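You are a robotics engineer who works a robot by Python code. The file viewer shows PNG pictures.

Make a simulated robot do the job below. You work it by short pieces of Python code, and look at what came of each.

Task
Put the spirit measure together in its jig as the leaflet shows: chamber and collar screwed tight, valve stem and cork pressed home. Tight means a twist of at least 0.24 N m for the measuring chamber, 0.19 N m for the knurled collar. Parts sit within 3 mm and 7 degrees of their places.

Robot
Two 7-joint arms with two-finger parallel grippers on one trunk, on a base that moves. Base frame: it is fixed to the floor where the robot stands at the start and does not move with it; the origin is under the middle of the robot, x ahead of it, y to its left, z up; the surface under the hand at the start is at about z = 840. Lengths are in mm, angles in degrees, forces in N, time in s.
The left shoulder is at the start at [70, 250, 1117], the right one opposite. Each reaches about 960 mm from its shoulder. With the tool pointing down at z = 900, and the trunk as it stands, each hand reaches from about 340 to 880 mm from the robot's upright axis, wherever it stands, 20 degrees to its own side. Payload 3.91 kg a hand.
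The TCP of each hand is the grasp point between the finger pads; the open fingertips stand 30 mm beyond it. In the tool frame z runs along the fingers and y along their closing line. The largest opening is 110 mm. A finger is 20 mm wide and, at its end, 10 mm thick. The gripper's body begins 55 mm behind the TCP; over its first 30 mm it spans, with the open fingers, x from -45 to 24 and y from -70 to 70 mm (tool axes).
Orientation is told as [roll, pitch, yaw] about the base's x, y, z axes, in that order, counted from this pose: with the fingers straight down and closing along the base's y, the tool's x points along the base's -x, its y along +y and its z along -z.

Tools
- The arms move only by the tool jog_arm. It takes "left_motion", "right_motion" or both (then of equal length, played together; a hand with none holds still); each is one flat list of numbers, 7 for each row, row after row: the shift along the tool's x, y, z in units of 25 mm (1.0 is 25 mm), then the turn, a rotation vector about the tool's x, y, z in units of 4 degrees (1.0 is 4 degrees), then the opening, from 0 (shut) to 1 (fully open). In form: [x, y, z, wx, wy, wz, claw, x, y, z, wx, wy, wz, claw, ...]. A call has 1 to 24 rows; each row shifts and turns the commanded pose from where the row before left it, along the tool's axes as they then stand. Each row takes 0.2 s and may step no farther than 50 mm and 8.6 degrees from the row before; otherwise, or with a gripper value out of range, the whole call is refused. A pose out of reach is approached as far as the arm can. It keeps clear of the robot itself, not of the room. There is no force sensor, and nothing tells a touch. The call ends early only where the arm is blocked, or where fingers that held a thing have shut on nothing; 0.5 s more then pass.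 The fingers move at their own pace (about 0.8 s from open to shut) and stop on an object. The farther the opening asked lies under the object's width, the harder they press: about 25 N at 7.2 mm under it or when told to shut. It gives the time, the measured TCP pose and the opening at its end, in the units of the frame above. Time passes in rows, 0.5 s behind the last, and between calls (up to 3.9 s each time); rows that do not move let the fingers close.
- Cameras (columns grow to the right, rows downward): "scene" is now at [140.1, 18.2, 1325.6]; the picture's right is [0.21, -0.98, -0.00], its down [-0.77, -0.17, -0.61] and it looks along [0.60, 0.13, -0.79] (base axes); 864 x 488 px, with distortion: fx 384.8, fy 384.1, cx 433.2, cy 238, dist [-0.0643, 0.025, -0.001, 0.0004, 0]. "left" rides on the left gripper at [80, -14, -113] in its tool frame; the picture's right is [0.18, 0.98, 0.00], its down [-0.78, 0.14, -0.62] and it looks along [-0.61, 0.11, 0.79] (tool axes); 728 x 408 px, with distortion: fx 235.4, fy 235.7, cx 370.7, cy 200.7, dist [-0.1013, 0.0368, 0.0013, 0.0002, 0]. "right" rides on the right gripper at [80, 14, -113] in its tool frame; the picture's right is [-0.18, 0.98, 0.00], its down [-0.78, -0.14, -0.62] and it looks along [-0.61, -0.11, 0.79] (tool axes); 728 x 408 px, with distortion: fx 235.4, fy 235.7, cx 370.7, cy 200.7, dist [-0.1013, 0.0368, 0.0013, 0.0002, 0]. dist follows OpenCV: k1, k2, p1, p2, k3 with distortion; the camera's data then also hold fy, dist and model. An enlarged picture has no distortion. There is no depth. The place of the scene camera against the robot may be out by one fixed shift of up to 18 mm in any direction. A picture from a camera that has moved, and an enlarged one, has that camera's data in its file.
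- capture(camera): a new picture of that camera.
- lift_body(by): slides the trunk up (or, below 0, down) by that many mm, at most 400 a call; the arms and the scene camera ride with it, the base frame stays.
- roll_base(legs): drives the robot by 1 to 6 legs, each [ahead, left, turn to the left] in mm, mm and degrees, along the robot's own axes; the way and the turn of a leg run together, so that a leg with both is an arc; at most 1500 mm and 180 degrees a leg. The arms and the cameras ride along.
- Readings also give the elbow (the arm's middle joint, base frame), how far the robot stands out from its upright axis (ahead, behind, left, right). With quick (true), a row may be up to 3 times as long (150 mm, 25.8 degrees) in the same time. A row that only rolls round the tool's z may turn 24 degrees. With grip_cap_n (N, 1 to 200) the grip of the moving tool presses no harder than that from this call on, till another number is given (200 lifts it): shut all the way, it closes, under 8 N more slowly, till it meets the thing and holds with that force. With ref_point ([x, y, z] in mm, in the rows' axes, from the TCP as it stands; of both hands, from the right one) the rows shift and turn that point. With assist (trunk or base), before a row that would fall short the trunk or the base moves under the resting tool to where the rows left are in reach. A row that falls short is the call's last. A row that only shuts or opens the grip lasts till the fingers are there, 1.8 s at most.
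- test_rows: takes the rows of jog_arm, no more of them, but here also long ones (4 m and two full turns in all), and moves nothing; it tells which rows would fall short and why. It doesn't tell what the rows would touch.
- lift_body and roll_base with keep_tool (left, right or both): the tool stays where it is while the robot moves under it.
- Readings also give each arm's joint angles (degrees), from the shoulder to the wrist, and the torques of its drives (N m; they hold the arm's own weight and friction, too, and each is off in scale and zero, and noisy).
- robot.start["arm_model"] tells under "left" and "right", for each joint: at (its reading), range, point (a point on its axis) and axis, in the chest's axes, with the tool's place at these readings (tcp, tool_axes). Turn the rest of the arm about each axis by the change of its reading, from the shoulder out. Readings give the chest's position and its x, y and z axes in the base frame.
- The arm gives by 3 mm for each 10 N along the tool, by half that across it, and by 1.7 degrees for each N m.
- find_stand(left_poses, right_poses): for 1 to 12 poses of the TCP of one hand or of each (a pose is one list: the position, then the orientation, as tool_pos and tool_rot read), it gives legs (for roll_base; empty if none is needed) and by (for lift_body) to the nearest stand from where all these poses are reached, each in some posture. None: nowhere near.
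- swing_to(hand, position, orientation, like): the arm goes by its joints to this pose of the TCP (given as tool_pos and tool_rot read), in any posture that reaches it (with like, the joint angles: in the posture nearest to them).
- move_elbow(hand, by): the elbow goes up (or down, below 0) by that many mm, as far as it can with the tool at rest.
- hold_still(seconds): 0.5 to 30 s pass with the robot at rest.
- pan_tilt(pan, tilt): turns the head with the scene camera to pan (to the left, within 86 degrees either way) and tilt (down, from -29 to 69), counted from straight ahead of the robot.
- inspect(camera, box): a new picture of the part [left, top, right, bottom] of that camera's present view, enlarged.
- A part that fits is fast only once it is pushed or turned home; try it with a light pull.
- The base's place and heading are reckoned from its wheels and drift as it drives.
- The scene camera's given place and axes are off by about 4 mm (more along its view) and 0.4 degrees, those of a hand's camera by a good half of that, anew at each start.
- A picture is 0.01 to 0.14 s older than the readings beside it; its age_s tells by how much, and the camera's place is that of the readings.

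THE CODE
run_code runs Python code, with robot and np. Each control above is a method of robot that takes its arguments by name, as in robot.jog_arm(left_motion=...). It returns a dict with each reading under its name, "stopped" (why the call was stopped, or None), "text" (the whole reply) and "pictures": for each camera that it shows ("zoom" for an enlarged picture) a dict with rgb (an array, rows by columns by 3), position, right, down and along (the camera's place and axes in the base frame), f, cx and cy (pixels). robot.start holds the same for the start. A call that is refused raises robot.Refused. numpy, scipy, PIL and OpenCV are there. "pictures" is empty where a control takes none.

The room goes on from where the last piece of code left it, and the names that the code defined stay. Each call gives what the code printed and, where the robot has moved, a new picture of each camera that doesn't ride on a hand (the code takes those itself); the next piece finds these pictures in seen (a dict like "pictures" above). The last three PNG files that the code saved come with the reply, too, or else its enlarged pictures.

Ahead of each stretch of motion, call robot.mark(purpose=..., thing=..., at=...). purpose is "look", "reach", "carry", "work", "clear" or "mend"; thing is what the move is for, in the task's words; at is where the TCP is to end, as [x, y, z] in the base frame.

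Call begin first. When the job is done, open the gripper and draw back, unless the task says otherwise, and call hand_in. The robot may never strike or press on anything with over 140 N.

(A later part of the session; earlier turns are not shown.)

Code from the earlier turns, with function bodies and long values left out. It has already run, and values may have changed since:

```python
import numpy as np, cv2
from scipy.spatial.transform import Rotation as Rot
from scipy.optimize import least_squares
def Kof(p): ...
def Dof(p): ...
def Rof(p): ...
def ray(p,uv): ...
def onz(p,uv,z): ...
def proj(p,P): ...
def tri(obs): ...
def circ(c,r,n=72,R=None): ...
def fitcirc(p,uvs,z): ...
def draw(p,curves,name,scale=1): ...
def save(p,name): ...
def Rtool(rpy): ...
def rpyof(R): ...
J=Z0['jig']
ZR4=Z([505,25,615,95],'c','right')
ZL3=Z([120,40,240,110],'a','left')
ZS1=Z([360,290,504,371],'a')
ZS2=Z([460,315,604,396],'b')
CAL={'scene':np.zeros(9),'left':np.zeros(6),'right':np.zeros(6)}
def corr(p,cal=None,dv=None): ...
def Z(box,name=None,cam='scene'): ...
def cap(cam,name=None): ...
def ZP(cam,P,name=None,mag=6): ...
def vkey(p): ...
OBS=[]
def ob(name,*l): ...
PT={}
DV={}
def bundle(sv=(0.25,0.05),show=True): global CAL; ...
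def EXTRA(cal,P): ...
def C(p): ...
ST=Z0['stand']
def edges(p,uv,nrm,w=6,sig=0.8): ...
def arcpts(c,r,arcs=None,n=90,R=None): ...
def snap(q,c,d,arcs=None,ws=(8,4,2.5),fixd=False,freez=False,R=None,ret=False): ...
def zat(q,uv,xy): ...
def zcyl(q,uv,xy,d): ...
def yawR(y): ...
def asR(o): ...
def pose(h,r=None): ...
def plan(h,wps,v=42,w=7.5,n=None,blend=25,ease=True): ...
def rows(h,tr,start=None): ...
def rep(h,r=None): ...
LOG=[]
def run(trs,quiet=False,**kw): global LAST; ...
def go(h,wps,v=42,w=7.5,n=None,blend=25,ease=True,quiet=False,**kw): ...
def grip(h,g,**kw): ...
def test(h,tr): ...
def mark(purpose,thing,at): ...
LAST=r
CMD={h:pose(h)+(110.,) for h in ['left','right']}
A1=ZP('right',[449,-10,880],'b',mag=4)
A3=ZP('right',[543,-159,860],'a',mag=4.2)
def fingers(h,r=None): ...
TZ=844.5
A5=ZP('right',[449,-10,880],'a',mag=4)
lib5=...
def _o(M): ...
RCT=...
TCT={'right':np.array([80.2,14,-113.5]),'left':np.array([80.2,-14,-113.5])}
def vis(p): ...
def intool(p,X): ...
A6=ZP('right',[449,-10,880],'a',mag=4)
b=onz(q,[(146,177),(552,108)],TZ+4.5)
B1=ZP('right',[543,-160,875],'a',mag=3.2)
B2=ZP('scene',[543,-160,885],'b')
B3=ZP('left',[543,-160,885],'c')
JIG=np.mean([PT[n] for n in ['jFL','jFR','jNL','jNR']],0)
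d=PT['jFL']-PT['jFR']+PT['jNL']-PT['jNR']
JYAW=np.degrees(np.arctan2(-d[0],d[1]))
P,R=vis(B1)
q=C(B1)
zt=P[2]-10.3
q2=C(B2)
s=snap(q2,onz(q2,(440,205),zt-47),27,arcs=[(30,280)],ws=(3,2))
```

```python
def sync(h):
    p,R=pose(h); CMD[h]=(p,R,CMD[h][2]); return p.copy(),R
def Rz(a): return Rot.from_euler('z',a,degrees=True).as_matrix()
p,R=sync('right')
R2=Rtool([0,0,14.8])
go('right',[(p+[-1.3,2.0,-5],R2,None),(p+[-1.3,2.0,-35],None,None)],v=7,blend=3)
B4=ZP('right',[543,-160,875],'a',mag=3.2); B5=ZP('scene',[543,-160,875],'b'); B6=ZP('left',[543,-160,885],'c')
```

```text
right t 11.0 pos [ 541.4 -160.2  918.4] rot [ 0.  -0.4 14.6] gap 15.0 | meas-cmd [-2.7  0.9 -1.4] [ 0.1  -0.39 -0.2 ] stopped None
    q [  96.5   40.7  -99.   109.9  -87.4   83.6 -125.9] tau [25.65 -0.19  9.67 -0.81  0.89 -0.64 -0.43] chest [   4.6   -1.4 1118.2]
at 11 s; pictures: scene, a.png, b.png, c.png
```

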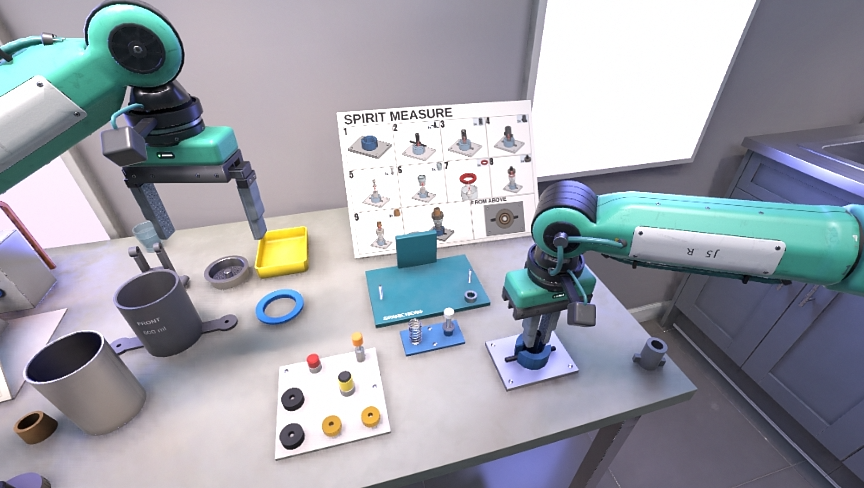

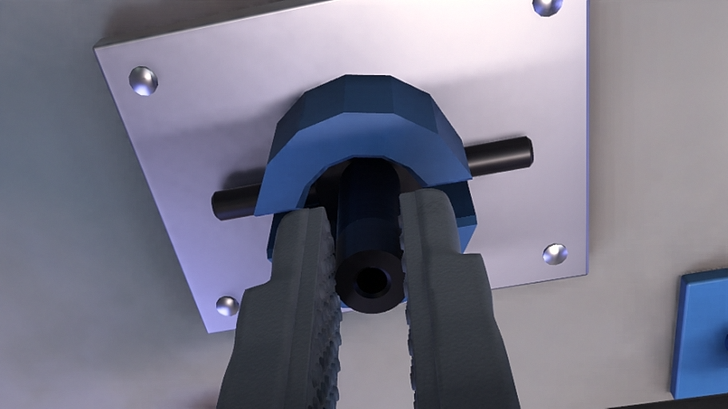

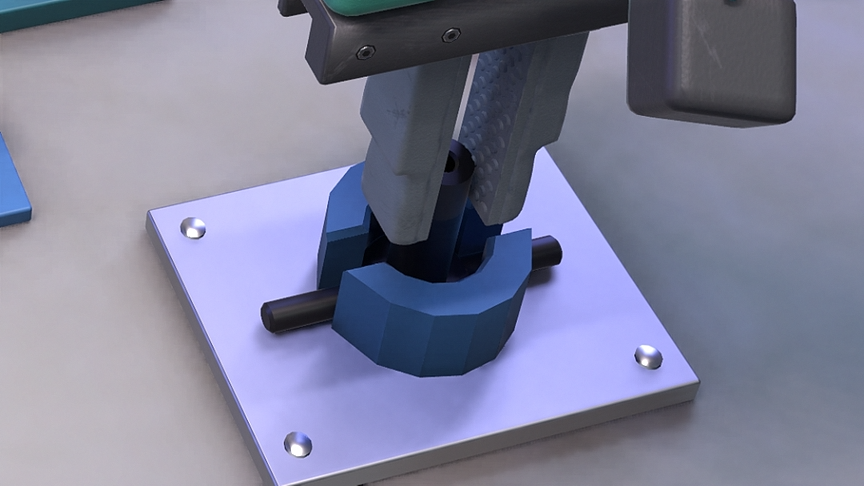

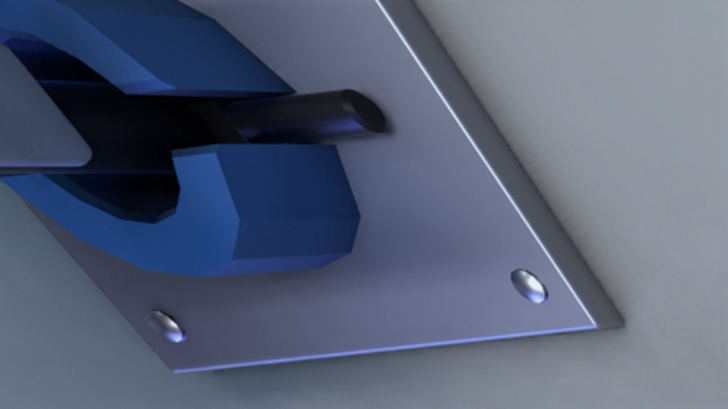

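```python
oldp,oldR,_=LOG[-2][1]['right']
CH=(oldp+oldR@(R.T@(CMD['right'][0]-p)),oldR@R.T@CMD['right'][1])
print(CH[0],rpyof(CH[1]))
CMD['right']=(CH[0],CH[1],0)
mark('clear','plunger',[542,-159,950])
grip('right',32)
mark('reach','spring',[576.7,22.3,903])
go('right',[([542,-159,958],15,36),([572,5,960],15,38),([576.7,22.3,928],15,38)],v=40,blend=22)
D1=ZP('right',[577,22,880],'a',mag=3.2); D2=ZP('scene',[580,0,880],'b'); D3=ZP('scene',[543,-160,875],'c')
D4=ZP('left',[580,0,880]); D5=ZP('right',[543,-160,880],mag=3.2)
```

```text
[ 541.67 -157.88  916.01] [ 0.2  0.  14.8]
right t 11.8 pos [ 541.5 -158.   917.2] rot [ 0.2  0.2 14.5] gap 31.9 | meas-cmd [-0.17 -0.12  1.19] [-0.05  0.19 -0.3 ] stopped None
    q [  96.3   40.5  -99.1  109.7  -87.1   83.6 -125.9] tau [30.72  1.6  11.35 -3.01  0.09 -0.14 -0.4 ] chest [   4.6   -0.9 1118.1]
right t 14.6 pos [575.1  22.7 928.9] rot [ 0.  -0.1 14.7] gap 38.3 | meas-cmd [-1.6  0.4  0.9] [ 0.03 -0.1  -0.3 ] stopped None
    q [  95.9   14.5  -96.8   90.8  -84.6   84.5 -119. ] tau [35.1   2.36 11.32 -3.37  0.03 -0.18 -0.33] chest [   4.3    1.5 1117.3]
at 15 s; pictures: scene, a.png, b.png, c.png
```

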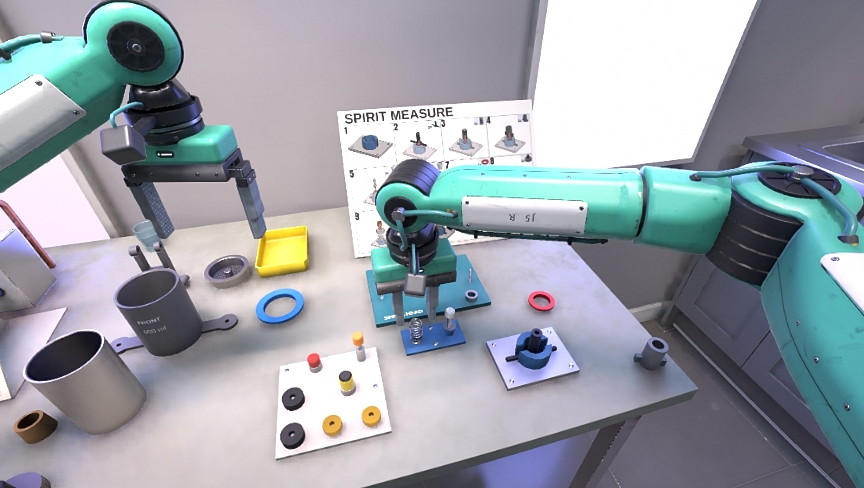

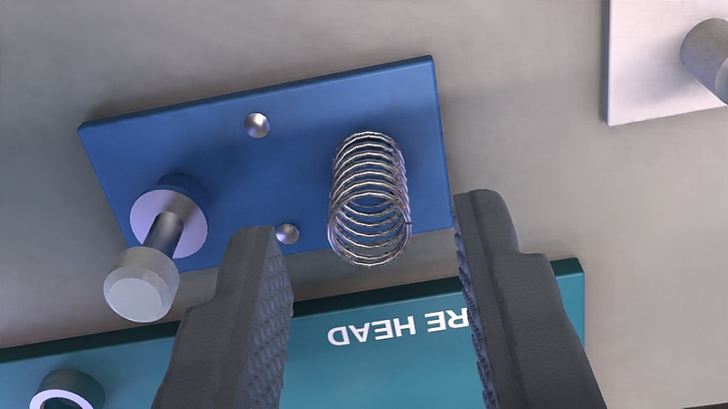

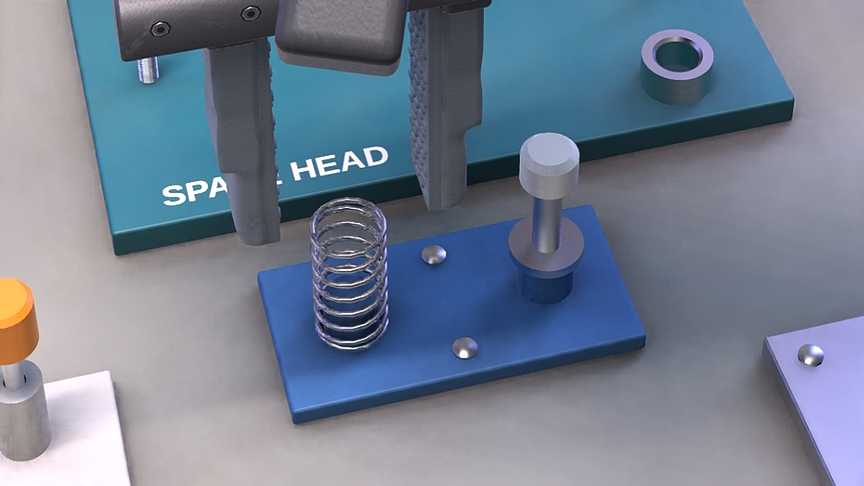

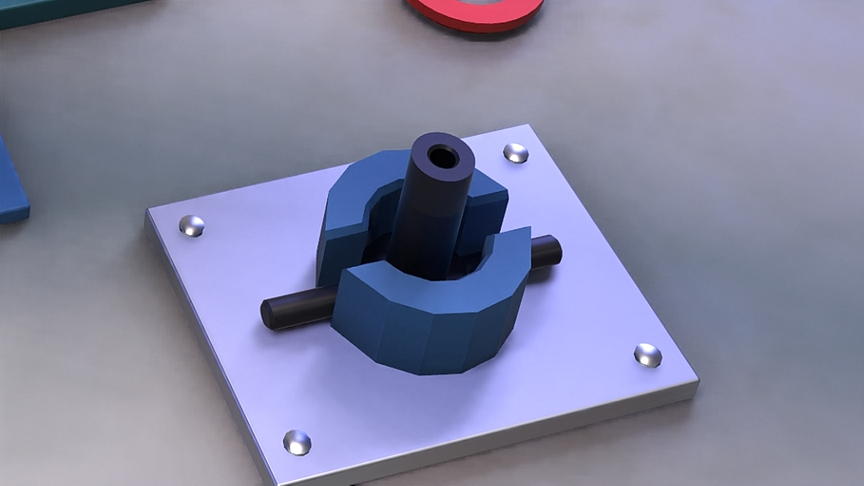

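```python
ob('sN',D1,(256.5,125),D2,(465,348));ob('sF',D1,(287.5,233.5),D2,(434,254.5));ob('jFL',D2,(810.5,355),D3,(191.5,225.5));ob('jFR',D3,(515.5,153.5));ob('jNL',D3,(297,442.5));ob('jNR',D3,(648,355))
OBS[:]=[o for o in OBS if not(o[0]=='stemtop' and (o[1] is ST or o[1] is ZS1))]
ob('stemtop',D1,(135,300),D2,(549.5,151))
ob('sprtop',D1,(370,229),D2,(349,227),ZS1,(334,199),ZR4,(506,178),ZL3,(400,268))
bundle(sv=(0.6,0.1),show=False)
for n in ['sprtop','stemtop','sN']: print(n,PT[n])
print(CAL)
q=C(D1);print('vis',vis(D1)[0])
zt=PT['sprtop'][2]
print('outer',fitcirc(q,[(328,228),(340,255),(368,266),(398,256),(412,225),(400,200),(372,191),(342,200)],zt))
print('inner',fitcirc(q,[(334,228),(368,261),(406,225),(372,196)],zt))
print('bottom',zcyl(q,(366,131),PT['sprtop'],20.5),zcyl(C(D2),(352,351),PT['sprtop'],20.5))
q=C(D3);print('plunger',snap(q,onz(q,(443,157),908.3),16,ws=(3,2)))
draw(C(D5),[circ([543,-160,908.3],8)],'a');save(D4,'b')
```

```text
sprtop [577.14  22.58 888.74]
stemtop [591.67 -31.22 903.42]
sN [568.14  -8.6  850.47]
{'scene': array([ 1.35, -1.81, -0.05,  0.15, -0.19, -0.06,  7.17, -6.24,  1.24]), 'left': array([ 0.25, -0.58,  2.7 ,  0.07,  0.03,  0.05]), 'right': array([-0.63,  0.77, -2.11, -0.07,  0.08,  0.02])}
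vis [576.11  22.26 929.21]
outer (array([577.17,  22.82, 888.74]), np.float64(20.32), np.float64(0.11))
inner (array([577.18,  22.81, 888.74]), np.float64(17.44), np.float64(0.03))
bottom 852.1 850.61
plunger (array([ 542.04, -158.52,  908.3 ]), np.float64(15.91), 0.96)
at 15 s; pictures: a.png, b.png
```

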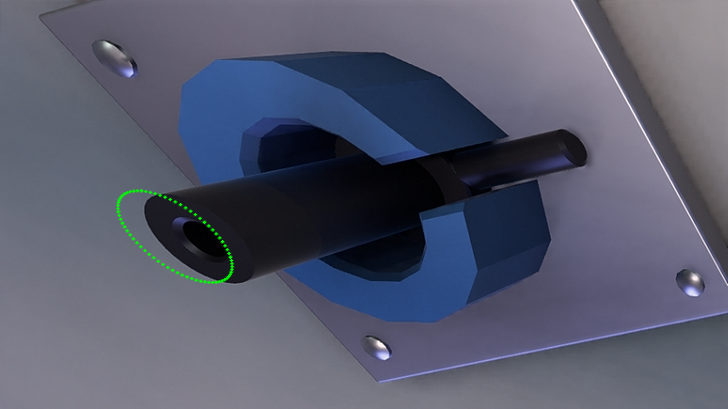

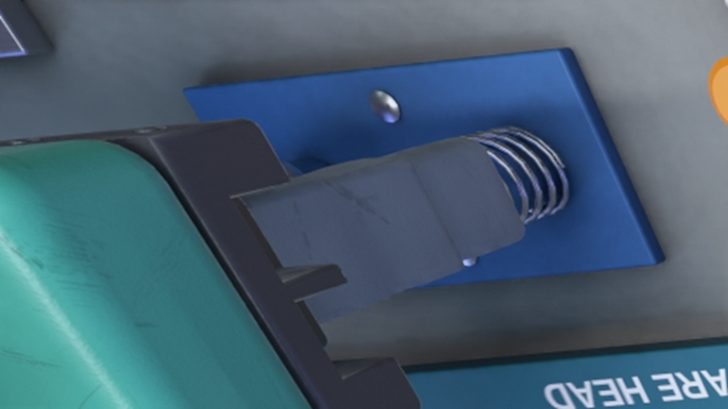

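```python
ob('jNR',D5,(114.5,58.5));ob('jFR',D5,(376,347));ob('jFL',D5,(690,282.5));ob('pl1',D5,(193,238),D3,(443,157))
bundle(sv=(0.6,0.1),show=False);print(PT['pl1'],np.mean([PT[n] for n in ['jFL','jFR','jNL','jNR']],0),PT['sprtop'],vis(D1)[0])
go('right',[([577.2,22.6,901.5],15,30)],v=12)
D6=ZP('right',[577,22,880],'a',mag=3.2)
```

```text
[ 542.88 -159.13  907.14] [ 543.69 -159.97  852.13] [577.15  22.44 888.63] [575.9   22.27 929.5 ]
right t 15.9 pos [578.7  21.9 902.3] rot [ 0.   0.  14.7] gap 31.1 | meas-cmd [ 1.5 -0.7  0.8] [ 0.   0.  -0.3] stopped None
    q [  93.8   14.4  -98.1   90.4  -86.6   82.7 -119.1] tau [35.06  2.57 11.56 -2.56 -0.09 -0.22 -0.34] chest [   4.3    1.5 1117.3]
at 16 s; pictures: scene, a.png
```

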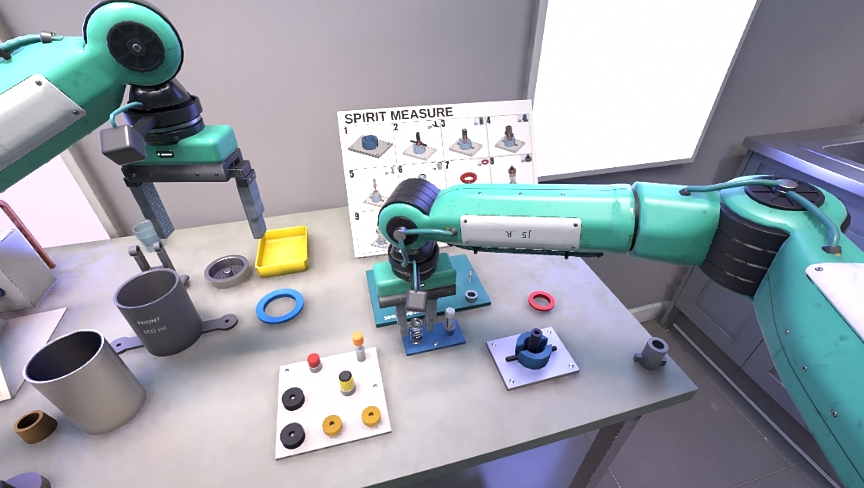

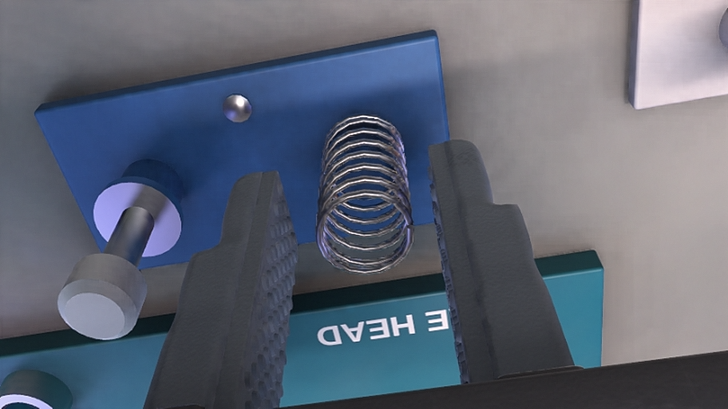

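```python
ob('sprtop',D6,(364.5,231));ob('sN',D6,(237,108));ob('stemtop',D6,(95,316))
grip('right',0,grip_cap_n=12)
D7=ZP('right',[577,22,880],mag=3.2)
if 17<LAST['right_finger_gap']<22:
    mark('carry','spring',[543,-159,914])
    go('right',[([577.2,22.6,975],15,None),([542.6,-158.8,990],15,None),([542.6,-158.8,964],15,None)],v=32,blend=22)
E1=ZP('right',[543,-160,900],'a',mag=3.2); E2=ZP('scene',[543,-160,895],'b'); save(D7,'c')
```

```text
right t 17.0 pos [578.9  22.2 902.3] rot [-0.2  0.3 14.7] gap 20.4 | meas-cmd [ 1.7 -0.4  0.8] [-0.27  0.24 -0.3 ] stopped None
    q [  93.8   14.2  -98.1   90.1  -86.4   83.  -119.2] tau [36.12  1.35 11.02 -3.62  0.13 -0.04 -0.35] chest [   4.3    1.5 1117.3]
right t 20.2 pos [ 542.8 -159.2  966.2] rot [-0.2  0.  14.7] gap 20.4 | meas-cmd [ 0.2 -0.4  2.2] [-0.19 -0.05 -0.3 ] stopped None
    q [  99.9   40.6  -96.1  109.4  -83.    87.9 -126.5] tau [31.04  0.58 11.   -4.5  -0.08 -0.11 -0.22] chest [   4.7    0.2 1117.4]
at 20 s; pictures: scene, a.png, b.png, c.png
```

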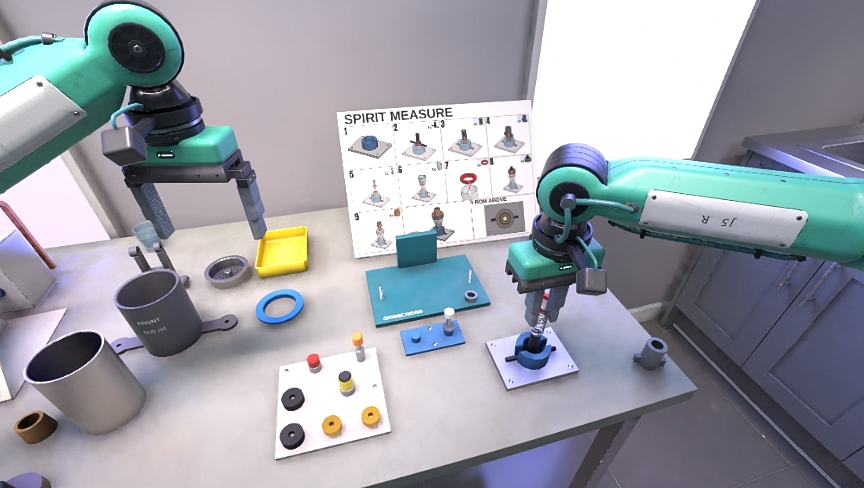

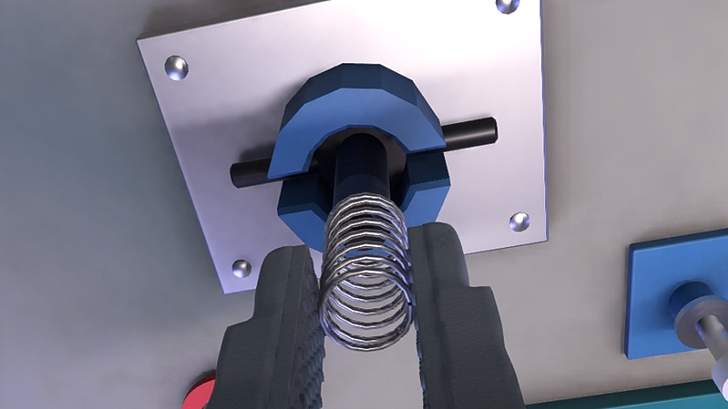

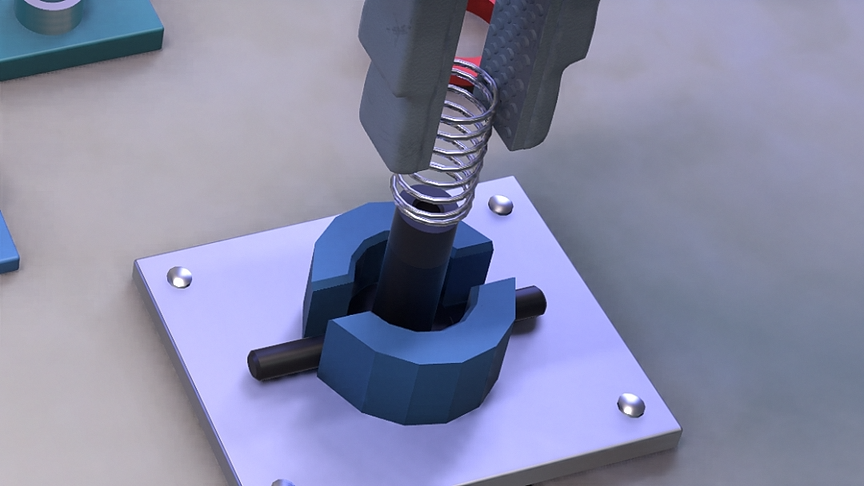

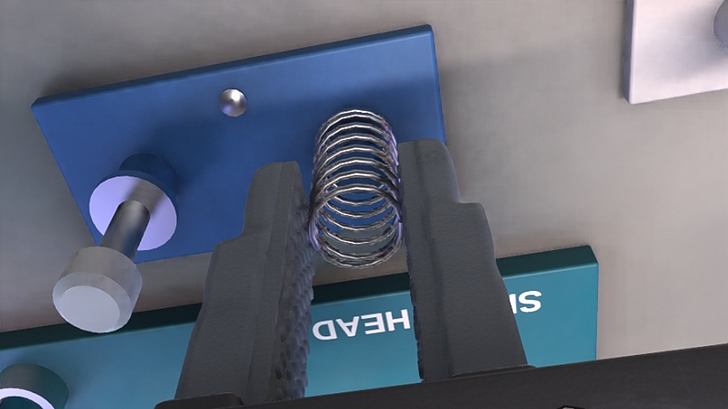

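```python
ob('jNR',E1,(176.5,67.5),E2,(631,404.5));ob('jFR',E1,(241.5,268.5),E2,(500.5,204.5));ob('jFL',E1,(519.5,222),E2,(179.5,277))
bundle(sv=(0.6,0.1),show=False);print('pl',PT['pl1'],'spr in tool',intool(D6,PT['sprtop']))
P,R=vis(E1);print('vis',P,rpyof(R))
dz=intool(D6,PT['sprtop'])[2]
q=C(E1);q2=C(E2)
top=onz(q,(366,310.5),P[2]-dz);print('top',top,intool(E1,top))
print('bot',onz(q2,(432,197),P[2]-dz-37.5),tri([(q,(365.5,228)),(q2,(432,197))]))
E3=ZP('right',[543,-160,918],mag=6)
draw(C(E3),[circ(PT['pl1'],8),circ(top-[0,0,37.5],9.45),circ(top,9.45)],'a',2)
draw(q2,[circ(PT['pl1'],8),circ(top-[0,0,37.5],9.45),circ(top,9.45)],'b',2)
```

```text
pl [ 542.88 -159.37  907.13] spr in tool [ 0.07  1.11 14.13]
vis [ 541.29 -159.27  966.58] [-0.12 -0.01 14.84]
top [ 541.41 -158.92  952.45] [-0.2   0.35 14.13]
bot [ 539.99 -158.45  914.95] (array([ 541.09, -158.85,  913.71]), array([0.06, 0.06]))
at 20 s; pictures: a.png, b.png
```

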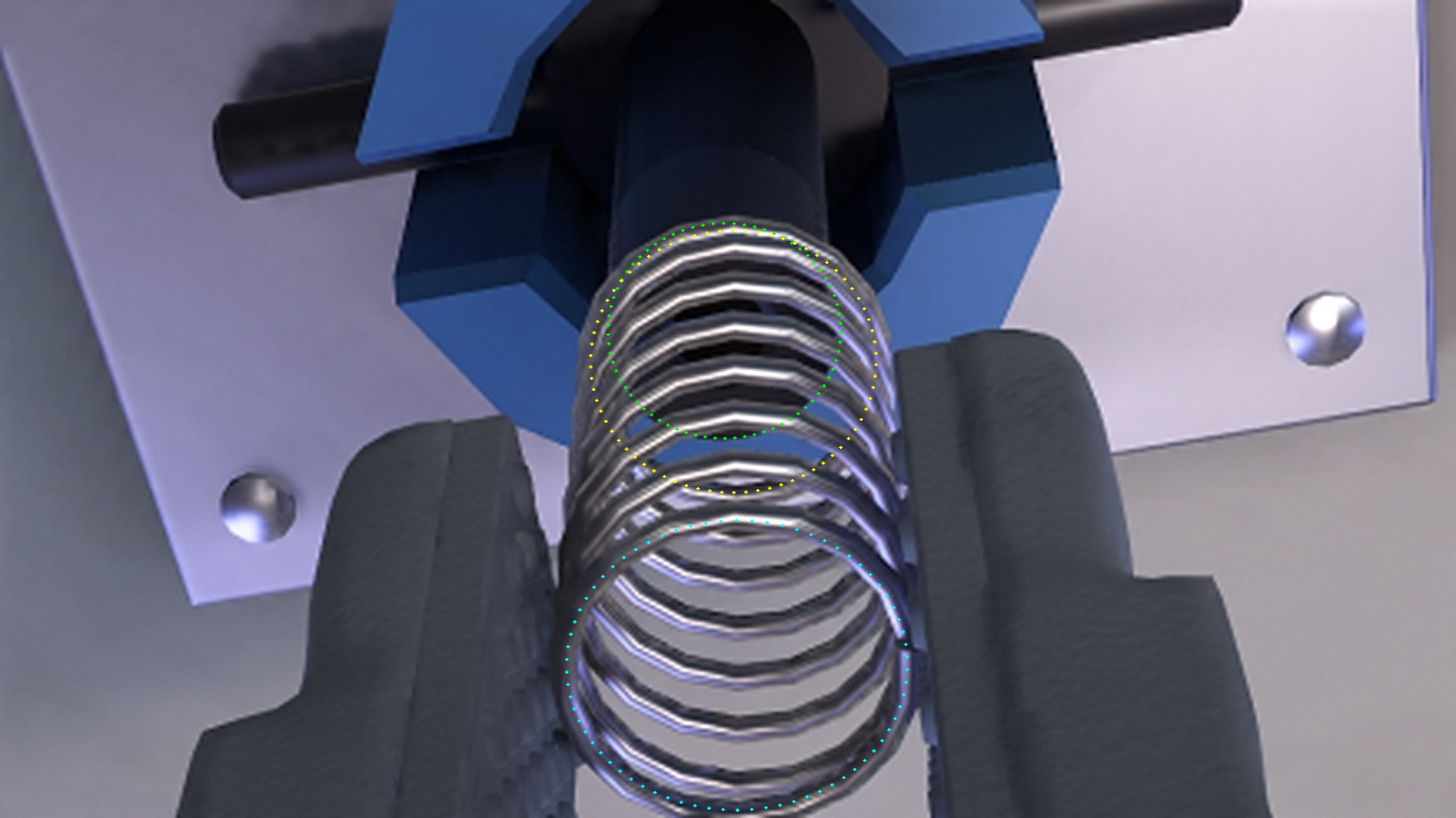

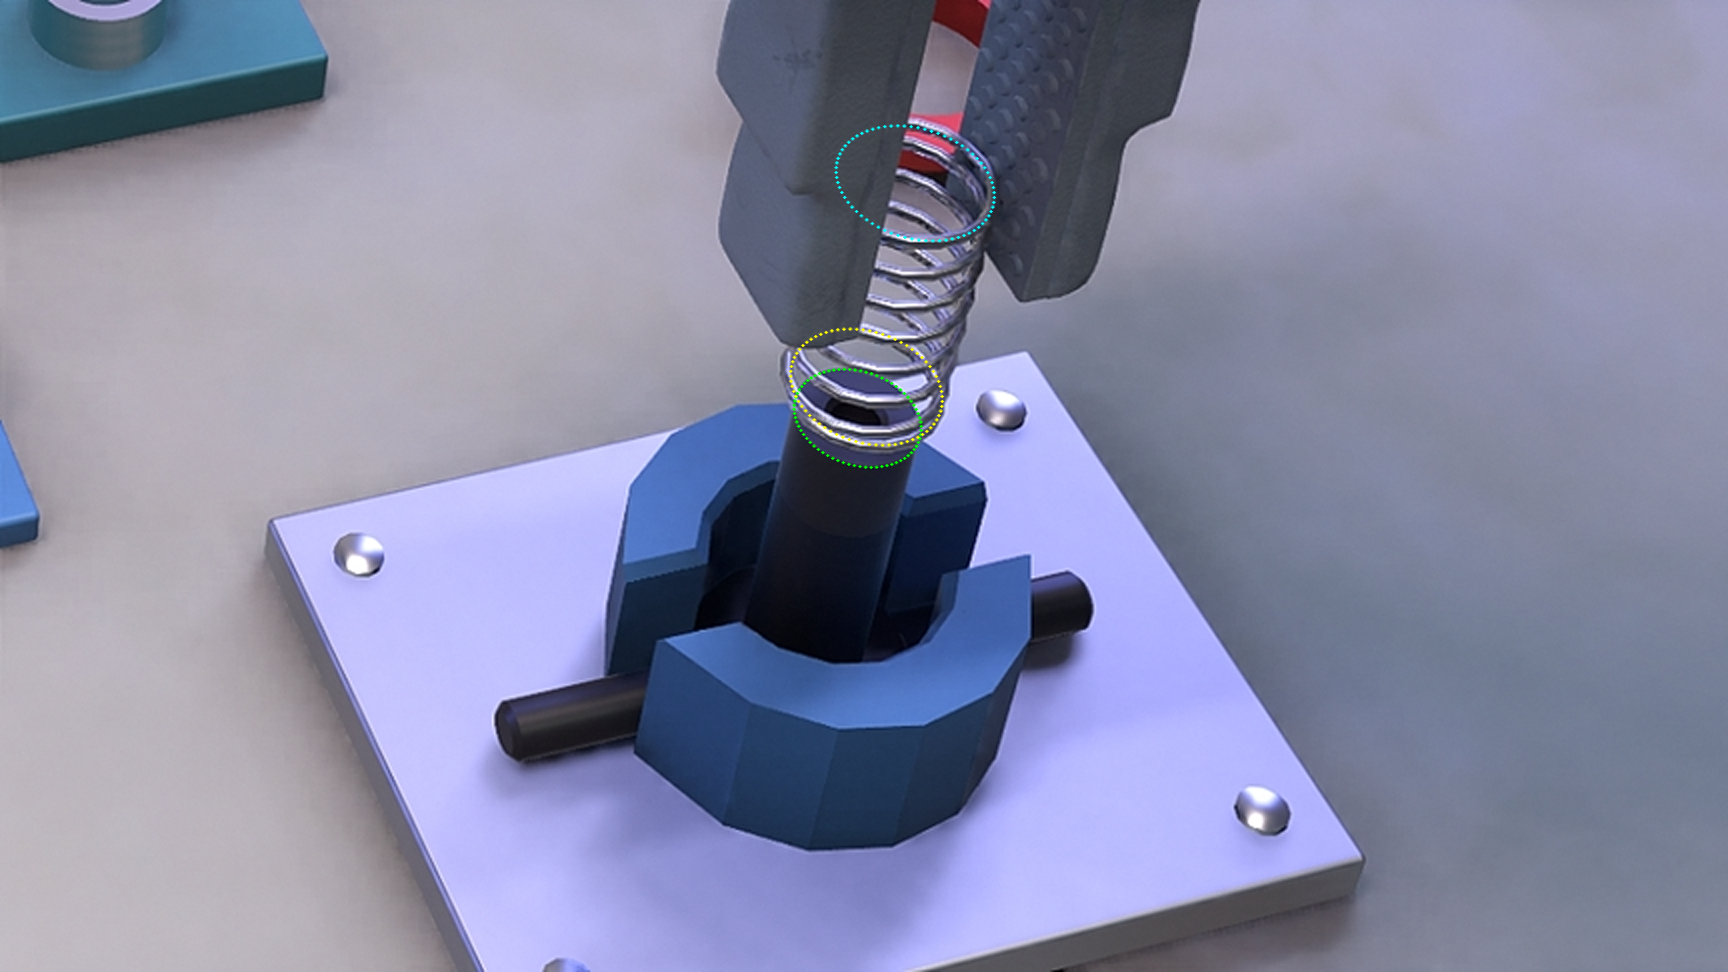

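```python
lib6=r'''
def rect(q,c,half=8,res=0.1):
    g=np.arange(-half,half+res/2,res);X,Y=np.meshgrid(g,g)
    uv=proj(q,np.c_[X.ravel()+c[0],Y.ravel()+c[1],np.full(X.size,c[2])]).astype(np.float32)
    return cv2.remap(q['rgb'],uv[:,0].reshape(X.shape),uv[:,1].reshape(X.shape),cv2.INTER_LINEAR,borderMode=cv2.BORDER_REPLICATE)
def track(pold,pnew,names=None,add=True):
    """find the plate screws of an old, marked picture in a new one from a like place"""
    out=[]
    for n,p,uv in list(OBS):
        if p is not pold or n not in (names or ['jFL','jFR','jNL','jNR']): continue
        qo=C(pold);qn=C(pnew);c=onz(qo,uv,PT[n][2])
        u=proj(qn,c);H,W=pnew['rgb'].shape[:2]
        if not(14<u[0]<W-14 and 14<u[1]<H-14): continue
        T=rect(qo,c,4.5);I=rect(qn,c,9.5)
        m=cv2.matchTemplate(I,T,cv2.TM_CCOEFF_NORMED);_,mx,_,(i,j)=cv2.minMaxLoc(m)
        if mx<0.75: continue
        u=proj(qn,c+[(i-50)*.1,(j-50)*.1,0]);out.append((n,round(mx,2),(i-50)/10,(j-50)/10))
        if add: ob(n,pnew,u)
    return out
def fitview(p,sv=(0.8,0.1)):
    k=vkey(p);os=[o for o in OBS if vkey(o[1])==k and o[0] in PT]
    def f(d): return np.r_[np.concatenate([proj(corr(o[1],None,d),PT[o[0]])-o[2] for o in os]),d/np.repeat(sv,3)]
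    s=least_squares(f,np.zeros(6),loss='soft_l1',f_scale=2);DV[k]=s.x
    return s.x,round(float(np.abs(s.fun[:-6]).max()),2)
'''
exec(lib6)
SPB=intool(E1,[541.15,-158.87,913.3]);print(SPB)
c=CMD['right'][0]
go('right',[(c+[1.4,-0.4,-4.5],None,None)],v=3)
E4=ZP('right',[543,-160,895],'a',mag=3.2); E5=ZP('scene',[543,-160,895],'b')
print(track(E1,E4),fitview(E4));print(track(E2,E5),fitview(E5))
P,R=vis(E4);print(P,'bottom',P+R@SPB,'target',PT['pl1'])
```

```text
[ 0.04  0.54 53.28]
right t 20.9 pos [ 544.  -159.3  962. ] rot [-0.2  0.  14.7] gap 20.4 | meas-cmd [ 0.  -0.1  2.5] [-0.19 -0.05 -0.3 ] stopped None
    q [  99.5   40.5  -96.3  109.1  -83.4   87.6 -126.6] tau [30.63  0.78 11.04 -3.93 -0.15 -0.19 -0.26] chest [   4.8    0.2 1117.4]
[('jNR', 0.99, 0.1, 0.5), ('jFR', 0.98, -0.2, 0.5), ('jFL', 0.98, -0.1, 0.0)] (array([-0.08, -0.23,  0.31, -0.02,  0.  ,  0.01]), 0.52)
[('jNR', 1.0, 0.1, 0.0), ('jFR', 0.98, 0.2, 0.0), ('jFL', 0.99, 0.1, 0.0)] (array([-0.07,  0.02,  0.01,  0.01,  0.01, -0.02]), 0.3)
[ 543.45 -159.14  962.26] bottom [ 543.17 -158.76  908.97] target [ 542.88 -159.37  907.13]
at 21 s; pictures: scene, a.png, b.png
```

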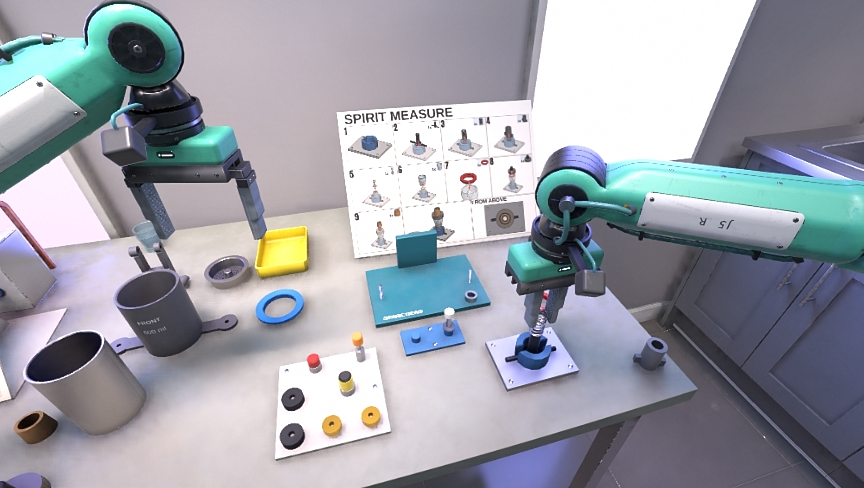

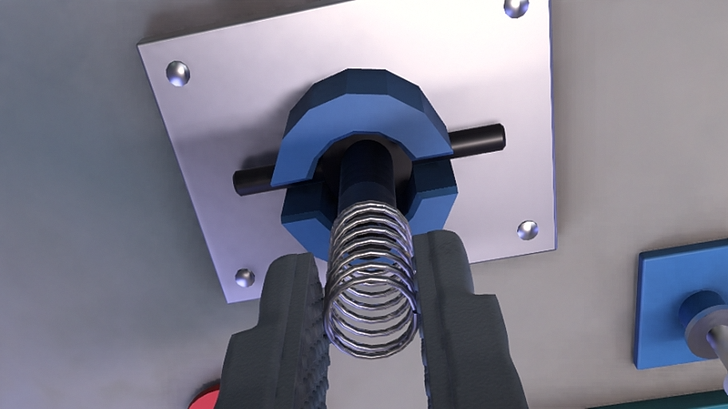

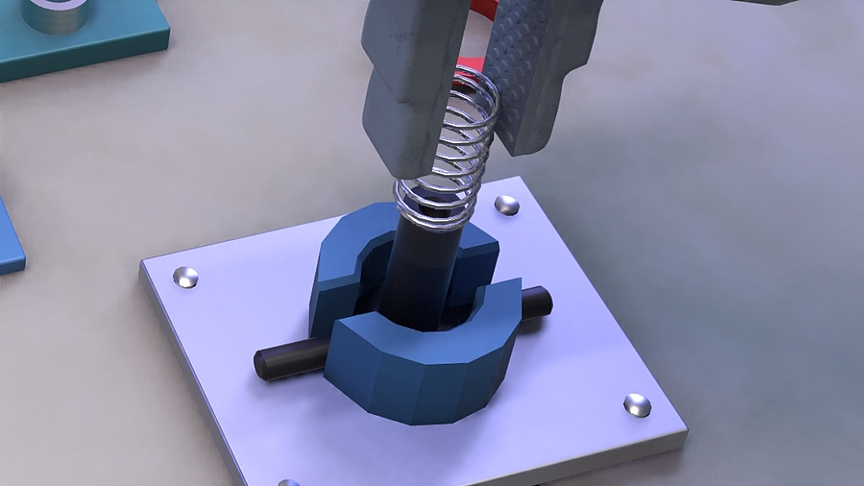

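```python
lib7=r'''
def jac(h,r):
    m=robot.start['arm_model'][h];q=np.array(r[h+'_joint angles'])-np.array(m['at'])
    pts=np.array(m['point'],float);ax=np.array(m['axis'],float);tcp=np.array(m['tcp'],float)
    for i in range(7):
        Q=Rot.from_rotvec(ax[i]/np.linalg.norm(ax[i])*np.radians(q[i])).as_matrix()
        pts[i+1:]=(pts[i+1:]-pts[i])@Q.T+pts[i];ax[i+1:]=ax[i+1:]@Q.T;tcp=Q@(tcp-pts[i])+pts[i]
    return np.array([np.r_[np.cross(ax[i],tcp-pts[i])/1000,ax[i]] for i in range(7)])
def force(h,r0,r1=None):
    """force that the hand puts on the world, from the change of the drive torques"""
    r1=r1 or LAST;Jm=jac(h,r1);d=np.array(r1[h+'_joint torques'])-np.array(r0[h+'_joint torques'])
    w=1/np.array([.7,.7,.4,.5,.12,.12,.1])
    return np.linalg.lstsq(Jm[:,:3]*w[:,None],d*w,rcond=None)[0]
'''
exec(lib7)
print('check on plunger seat',force('right',LOG[5][0],LOG[4][0]))
r0=LAST;c=CMD['right'][0]
go('right',[(c+[-0.3,-0.6,-1.5],None,None),(c+[-0.3,-0.6,-8],None,None)],v=2.5,blend=1)
F=force('right',r0);print(F)
E6=ZP('right',[543,-160,895],'a',mag=3.2); E7=ZP('scene',[543,-160,895],'b')
print(track(E1,E6),fitview(E6));P,R=vis(E6);print(P,'bottom',P+R@SPB)
```

```text
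check on plunger seat [-3.09  4.16 -6.95]
right t 22.2 pos [ 543.9 -160.7  954.2] rot [-0.2  0.  14.7] gap 20.4 | meas-cmd [ 0.2 -0.9  2.7] [-0.19 -0.05 -0.3 ] stopped None
    q [  98.7   40.7  -96.6  109.3  -84.2   87.  -126.6] tau [30.51  0.59 10.82 -3.19 -0.04 -0.16 -0.29] chest [   4.7    0.2 1117.4]
[-0.82  0.16 -0.34]
[('jNR', 0.99, 0.6, -1.2), ('jFR', 0.98, 0.3, -1.1), ('jFL', 0.98, 0.2, -1.6)] (array([-0.38,  1.01,  0.19,  0.06,  0.02,  0.02]), 0.66)
[ 543.4  -160.36  953.49] bottom [ 543.16 -159.99  900.2 ]
at 22 s; pictures: scene, a.png, b.png
```

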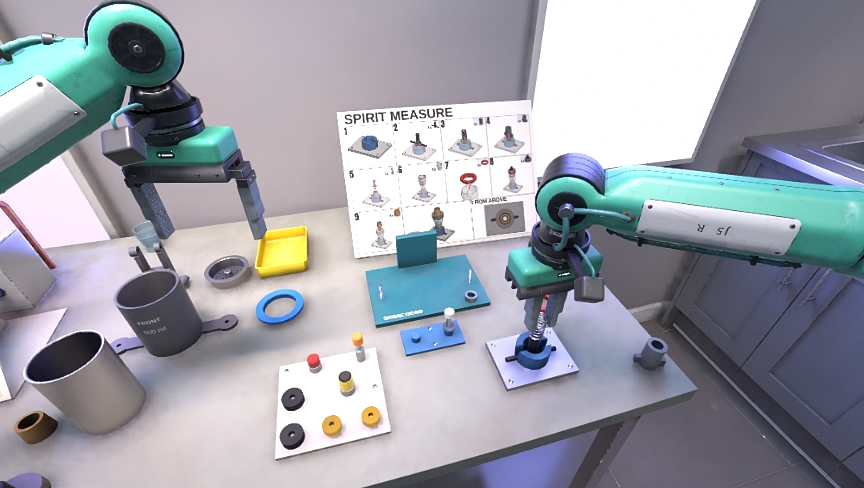

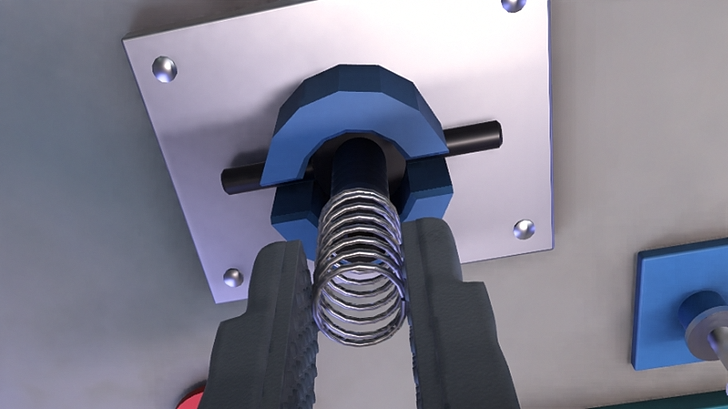

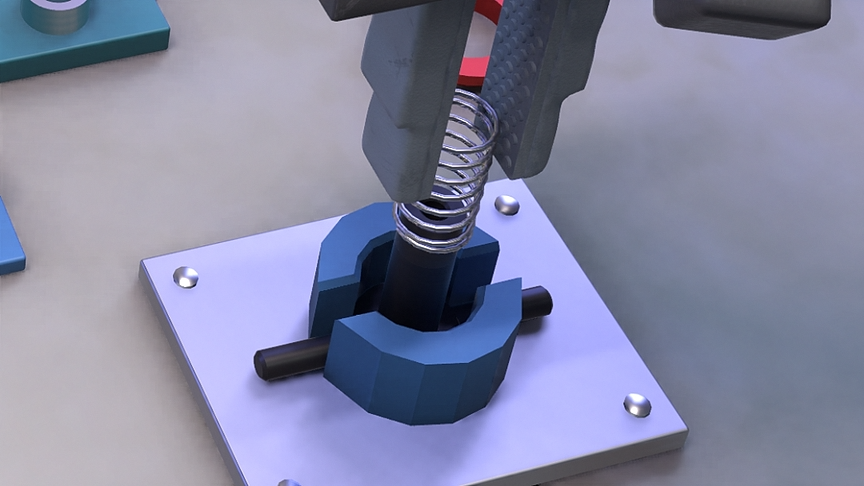

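```python
c=CMD['right'][0]
go('right',[(c+[-0.2,0.7,-38.5],None,None)],v=9)
F=force('right',r0);print(F)
E8=ZP('scene',[543,-160,885],'c')
if abs(F[2])<6:
    mark('clear','spring',[543,-159,955])
    grip('right',34)
    mark('reach','valve body',[531.5,-344.3,900])
    go('right',[([543.3,-159.3,960],15,40),([532,-342,962],-11.2,48),([531.4,-344.0,930],-11.2,48)],v=40,blend=22)
    G1=ZP('right',[531,-344,880],'a',mag=3.5); G2=ZP('scene',[543,-160,885],'b'); G3=ZP('scene',[531,-344,880],'c'); G4=ZP('right',[543,-160,885],mag=3.5)
```

```text
right t 24.1 pos [ 545.5 -159.2  914.5] rot [-0.2  0.  14.7] gap 20.4 | meas-cmd [ 2.  -0.1  1.5] [-0.19 -0.05 -0.3 ] stopped None
    q [  95.3   40.5  -98.2  109.2  -87.9   84.2 -126.4] tau [31.51  1.3  11.26 -3.07  0.06 -0.14 -0.25] chest [   4.7    0.2 1117.4]
[-1.32 -0.03  1.49]
right t 24.6 pos [ 544.1 -158.8  915.3] rot [-0.2  0.1 14.7] gap 34.5 | meas-cmd [0.6 0.3 2.3] [-0.22  0.05 -0.3 ] stopped None
    q [  95.3   40.4  -98.2  109.1  -87.8   84.3 -126.4] tau [31.35  1.04 11.14 -2.43  0.01 -0.15 -0.29] chest [   4.7    0.3 1117.4]
right t 26.8 pos [ 529.6 -345.   931.9] rot [ -0.1  -0.2 -11.3] gap 47.4 | meas-cmd [-1.8 -1.   1.9] [-0.14 -0.18 -0.1 ] stopped None
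    q [  98.6   64.3  -99.5  111.8  -87.5   86.9 -121.6] tau [24.63  0.47 10.23 -3.12 -0.04 -0.17 -0.26] chest [   3.7   -1.1 1118. ]
at 27 s; pictures: scene, a.png, b.png, c.png
```

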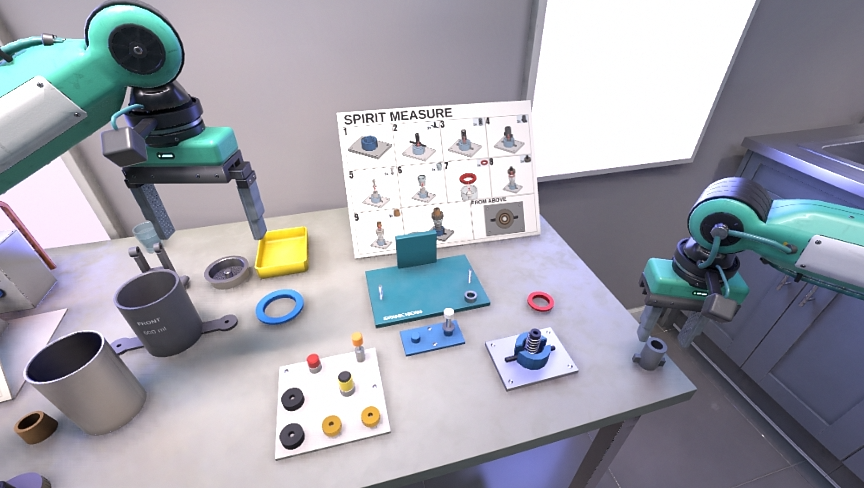

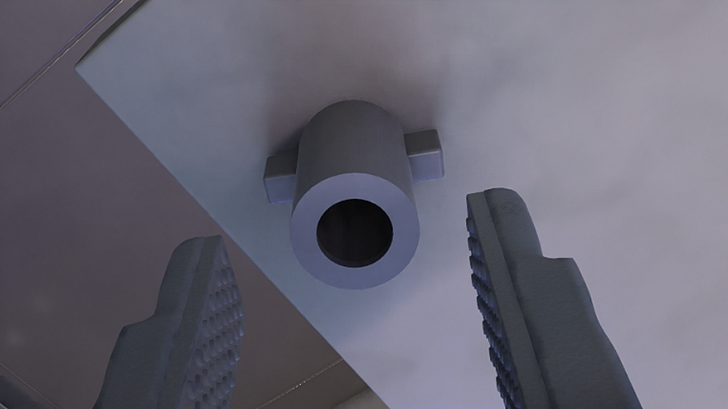

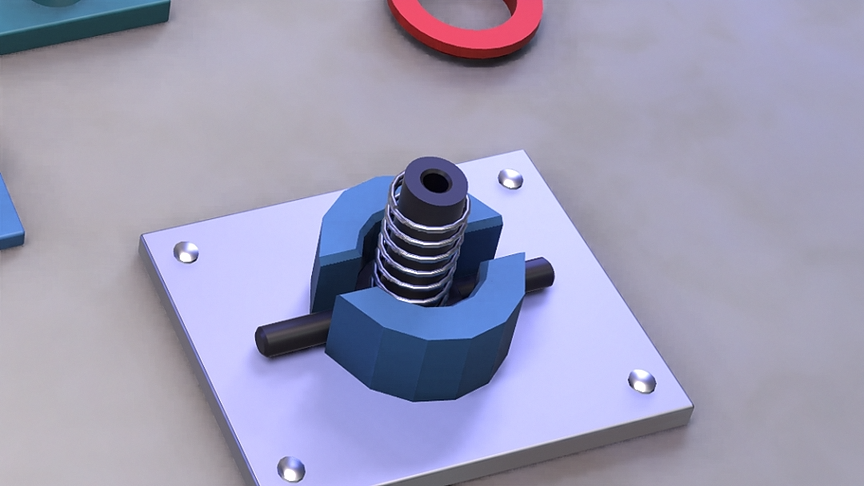

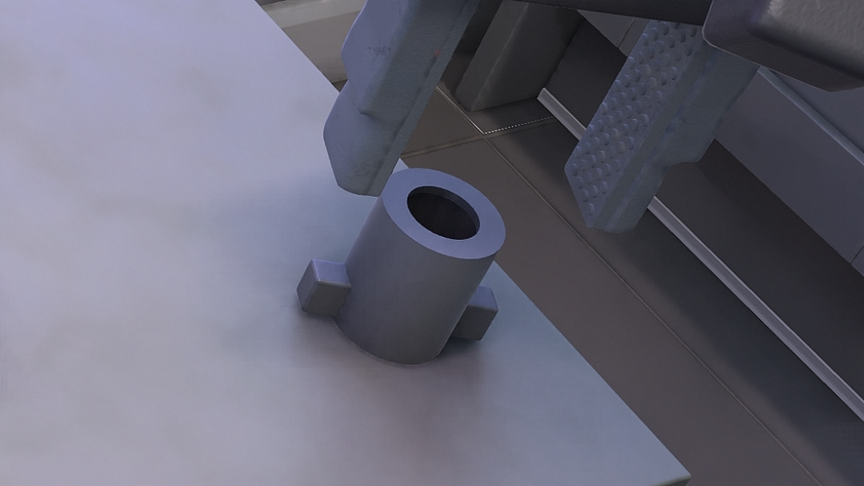

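```python
print(track(D3,G2))
ob('bodytop',G1,(354.5,233.5),G3,(443,212.5));ob('tcorner',G1,(76,68),G3,(689,476))
save(G4,'a')
bundle(sv=(0.6,0.1),show=False);print(PT['bodytop'],PT['tcorner'],vis(G1)[0],CAL)
q=C(G1);s=snap(q,PT['bodytop'],29,ws=(3,2));print(s,snap(q,PT['bodytop'],17,ws=(3,2)))
L=onz(q,[(264,178),(269,204),(442,150),(444,177)],859.5);print(L);d=L[2]+L[3]-L[0]-L[1];print(np.degrees(np.arctan2(-d[0],d[1])),L.mean(0))
print('bottom',zcyl(q,(352,99.5),s[0],29))
for n in ['jFL','jFR','jNL','jNR']: print(n,proj(C(G4),PT[n]))
```

```text
[('jFL', 0.85, 0.0, 0.0), ('jFR', 0.96, 0.0, 0.1), ('jNL', 0.99, -0.1, 0.1), ('jNR', 0.93, 0.0, 0.1)]
[ 531.   -345.2   889.66] [ 484.84 -402.5   842.95] [ 529.47 -346.14  932.37] {'scene': array([ 1.39, -2.01,  0.07,  0.15, -0.16, -0.01,  5.95, -6.31,  1.69]), 'left': array([ 0.37, -0.69,  2.2 ,  0.07,  0.02,  0.08]), 'right': array([-0.47,  0.45, -2.89, -0.06,  0.04,  0.04])}
(array([ 530.95, -345.39,  889.66]), np.float64(28.97), 0.98) (array([ 530.96, -345.4 ,  889.66]), np.float64(17.1), 1.0)
[[ 522.88 -366.47  859.5 ]
 [ 529.85 -368.32  859.5 ]
 [ 532.4  -322.36  859.5 ]
 [ 539.38 -324.    859.5 ]]
-12.161065830680581 [ 531.13 -345.29  859.5 ]
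bottom 844.58
jFL [586.87 171.92]
jFR [109.41 420.05]
jNL [ 624.8  -184.79]
jNR [ 44.36 189.29]
at 27 s; pictures: a.png
```

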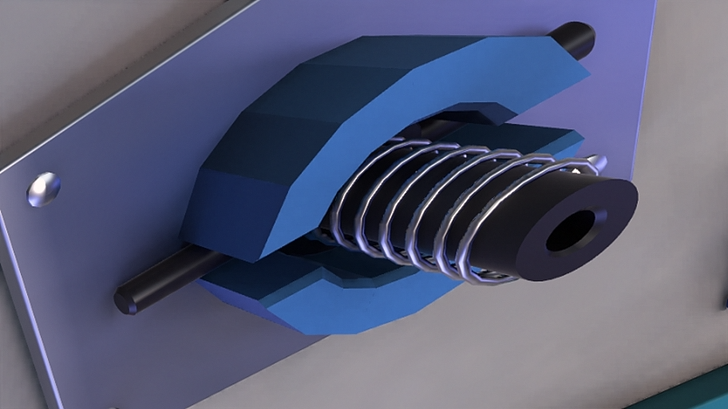

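```python
ob('jNR',G4,(43,189));ob('pl2',G4,(577,232),G2,(436,182))
bundle(sv=(0.6,0.1),show=False);print('pl2',PT['pl2'],'pl1',PT['pl1'],'jig',np.mean([PT[n] for n in ['jFL','jFR','jNL','jNR']],0))
def gos(h,wps,still=1,quiet=False,cap_n=None,**k):
    tr=plan(h,wps,**k);return run({h:tr+[tr[-1]]*still},quiet,**({} if cap_n is None else dict(grip_cap_n=cap_n)))
gos('right',[([531.3,-344.6,898],-12.1,40)],v=14)
G5=ZP('right',[531,-344,880],mag=3.5)
q=C(G5);s=snap(q,PT['bodytop'],29,ws=(14,6,3,2),fixd=True);print(s,intool(G5,s[0]))
grip('right',0,grip_cap_n=200)
G6=ZP('right',[531,-344,880],'c',mag=3.5)
if 25<LAST['right_finger_gap']<30:
    mark('carry','valve body',[543.3,-159.8,916])
    gos('right',[([531.3,-344.6,975],-8,None),([543,-159.5,990],15.3,None),([543,-159.5,965],15.3,None)],v=34,blend=25,still=2)
    H1=ZP('right',[543,-160,895],'a',mag=3.2); H2=ZP('scene',[543,-160,895],'b')
    print(track(E1,H1),fitview(H1));print(track(E2,H2),fitview(H2))
```

```text
pl2 [ 543.37 -159.62  906.28] pl1 [ 542.31 -159.62  907.08] jig [ 543.14 -160.43  851.96]
right t 28.1 pos [ 532.5 -347.   899.3] rot [ -0.1   0.1 -12.2] gap 40.6 | meas-cmd [ 1.2 -2.4  1.3] [-0.08  0.12 -0.1 ] stopped None
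    q [  95.3   64.1 -100.5  111.2  -90.1   83.8 -121. ] tau [24.47  0.44 10.53 -2.58 -0.01 -0.23 -0.32] chest [   3.7   -1.2 1118. ]
(array([ 531.99, -344.56,  889.73]), 29.0, 0.97) [ 0.15  2.02 11.06]
right t 28.7 pos [ 531.9 -345.1  899.5] rot [ -0.1   0.2 -12.2] gap 28.4 | meas-cmd [ 0.6 -0.5  1.5] [-0.06  0.22 -0.1 ] stopped None
    q [  95.3   64.  -100.5  111.2  -90.    83.8 -120.9] tau [24.65  0.79 11.13 -2.94  0.05 -0.16 -0.39] chest [   3.7   -1.1 1118. ]
right t 31.6 pos [ 544.  -160.5  967.4] rot [ 0.2  0.1 15.3] gap 28.4 | meas-cmd [ 1.  -1.   2.4] [ 0.17  0.15 -0.  ] stopped None
    q [ 100.1   40.8  -96.   109.3  -82.7   87.8 -127.2] tau [30.66  1.06 11.76 -3.48  0.02 -0.18 -0.41] chest [   4.     0.8 1115.6]
[('jNR', 0.99, 0.7, 0.5), ('jFL', 0.99, 0.5, 0.2)] (array([-0.41, -0.28,  0.05, -0.02,  0.03,  0.  ]), 0.28)
[('jNR', 0.99, 0.1, 0.1), ('jFL', 0.99, 0.0, 0.1)] (array([-0.09, -0.01,  0.04,  0.01,  0.  , -0.03]), 0.36)
at 32 s; pictures: scene, c.png, a.png, b.png
```

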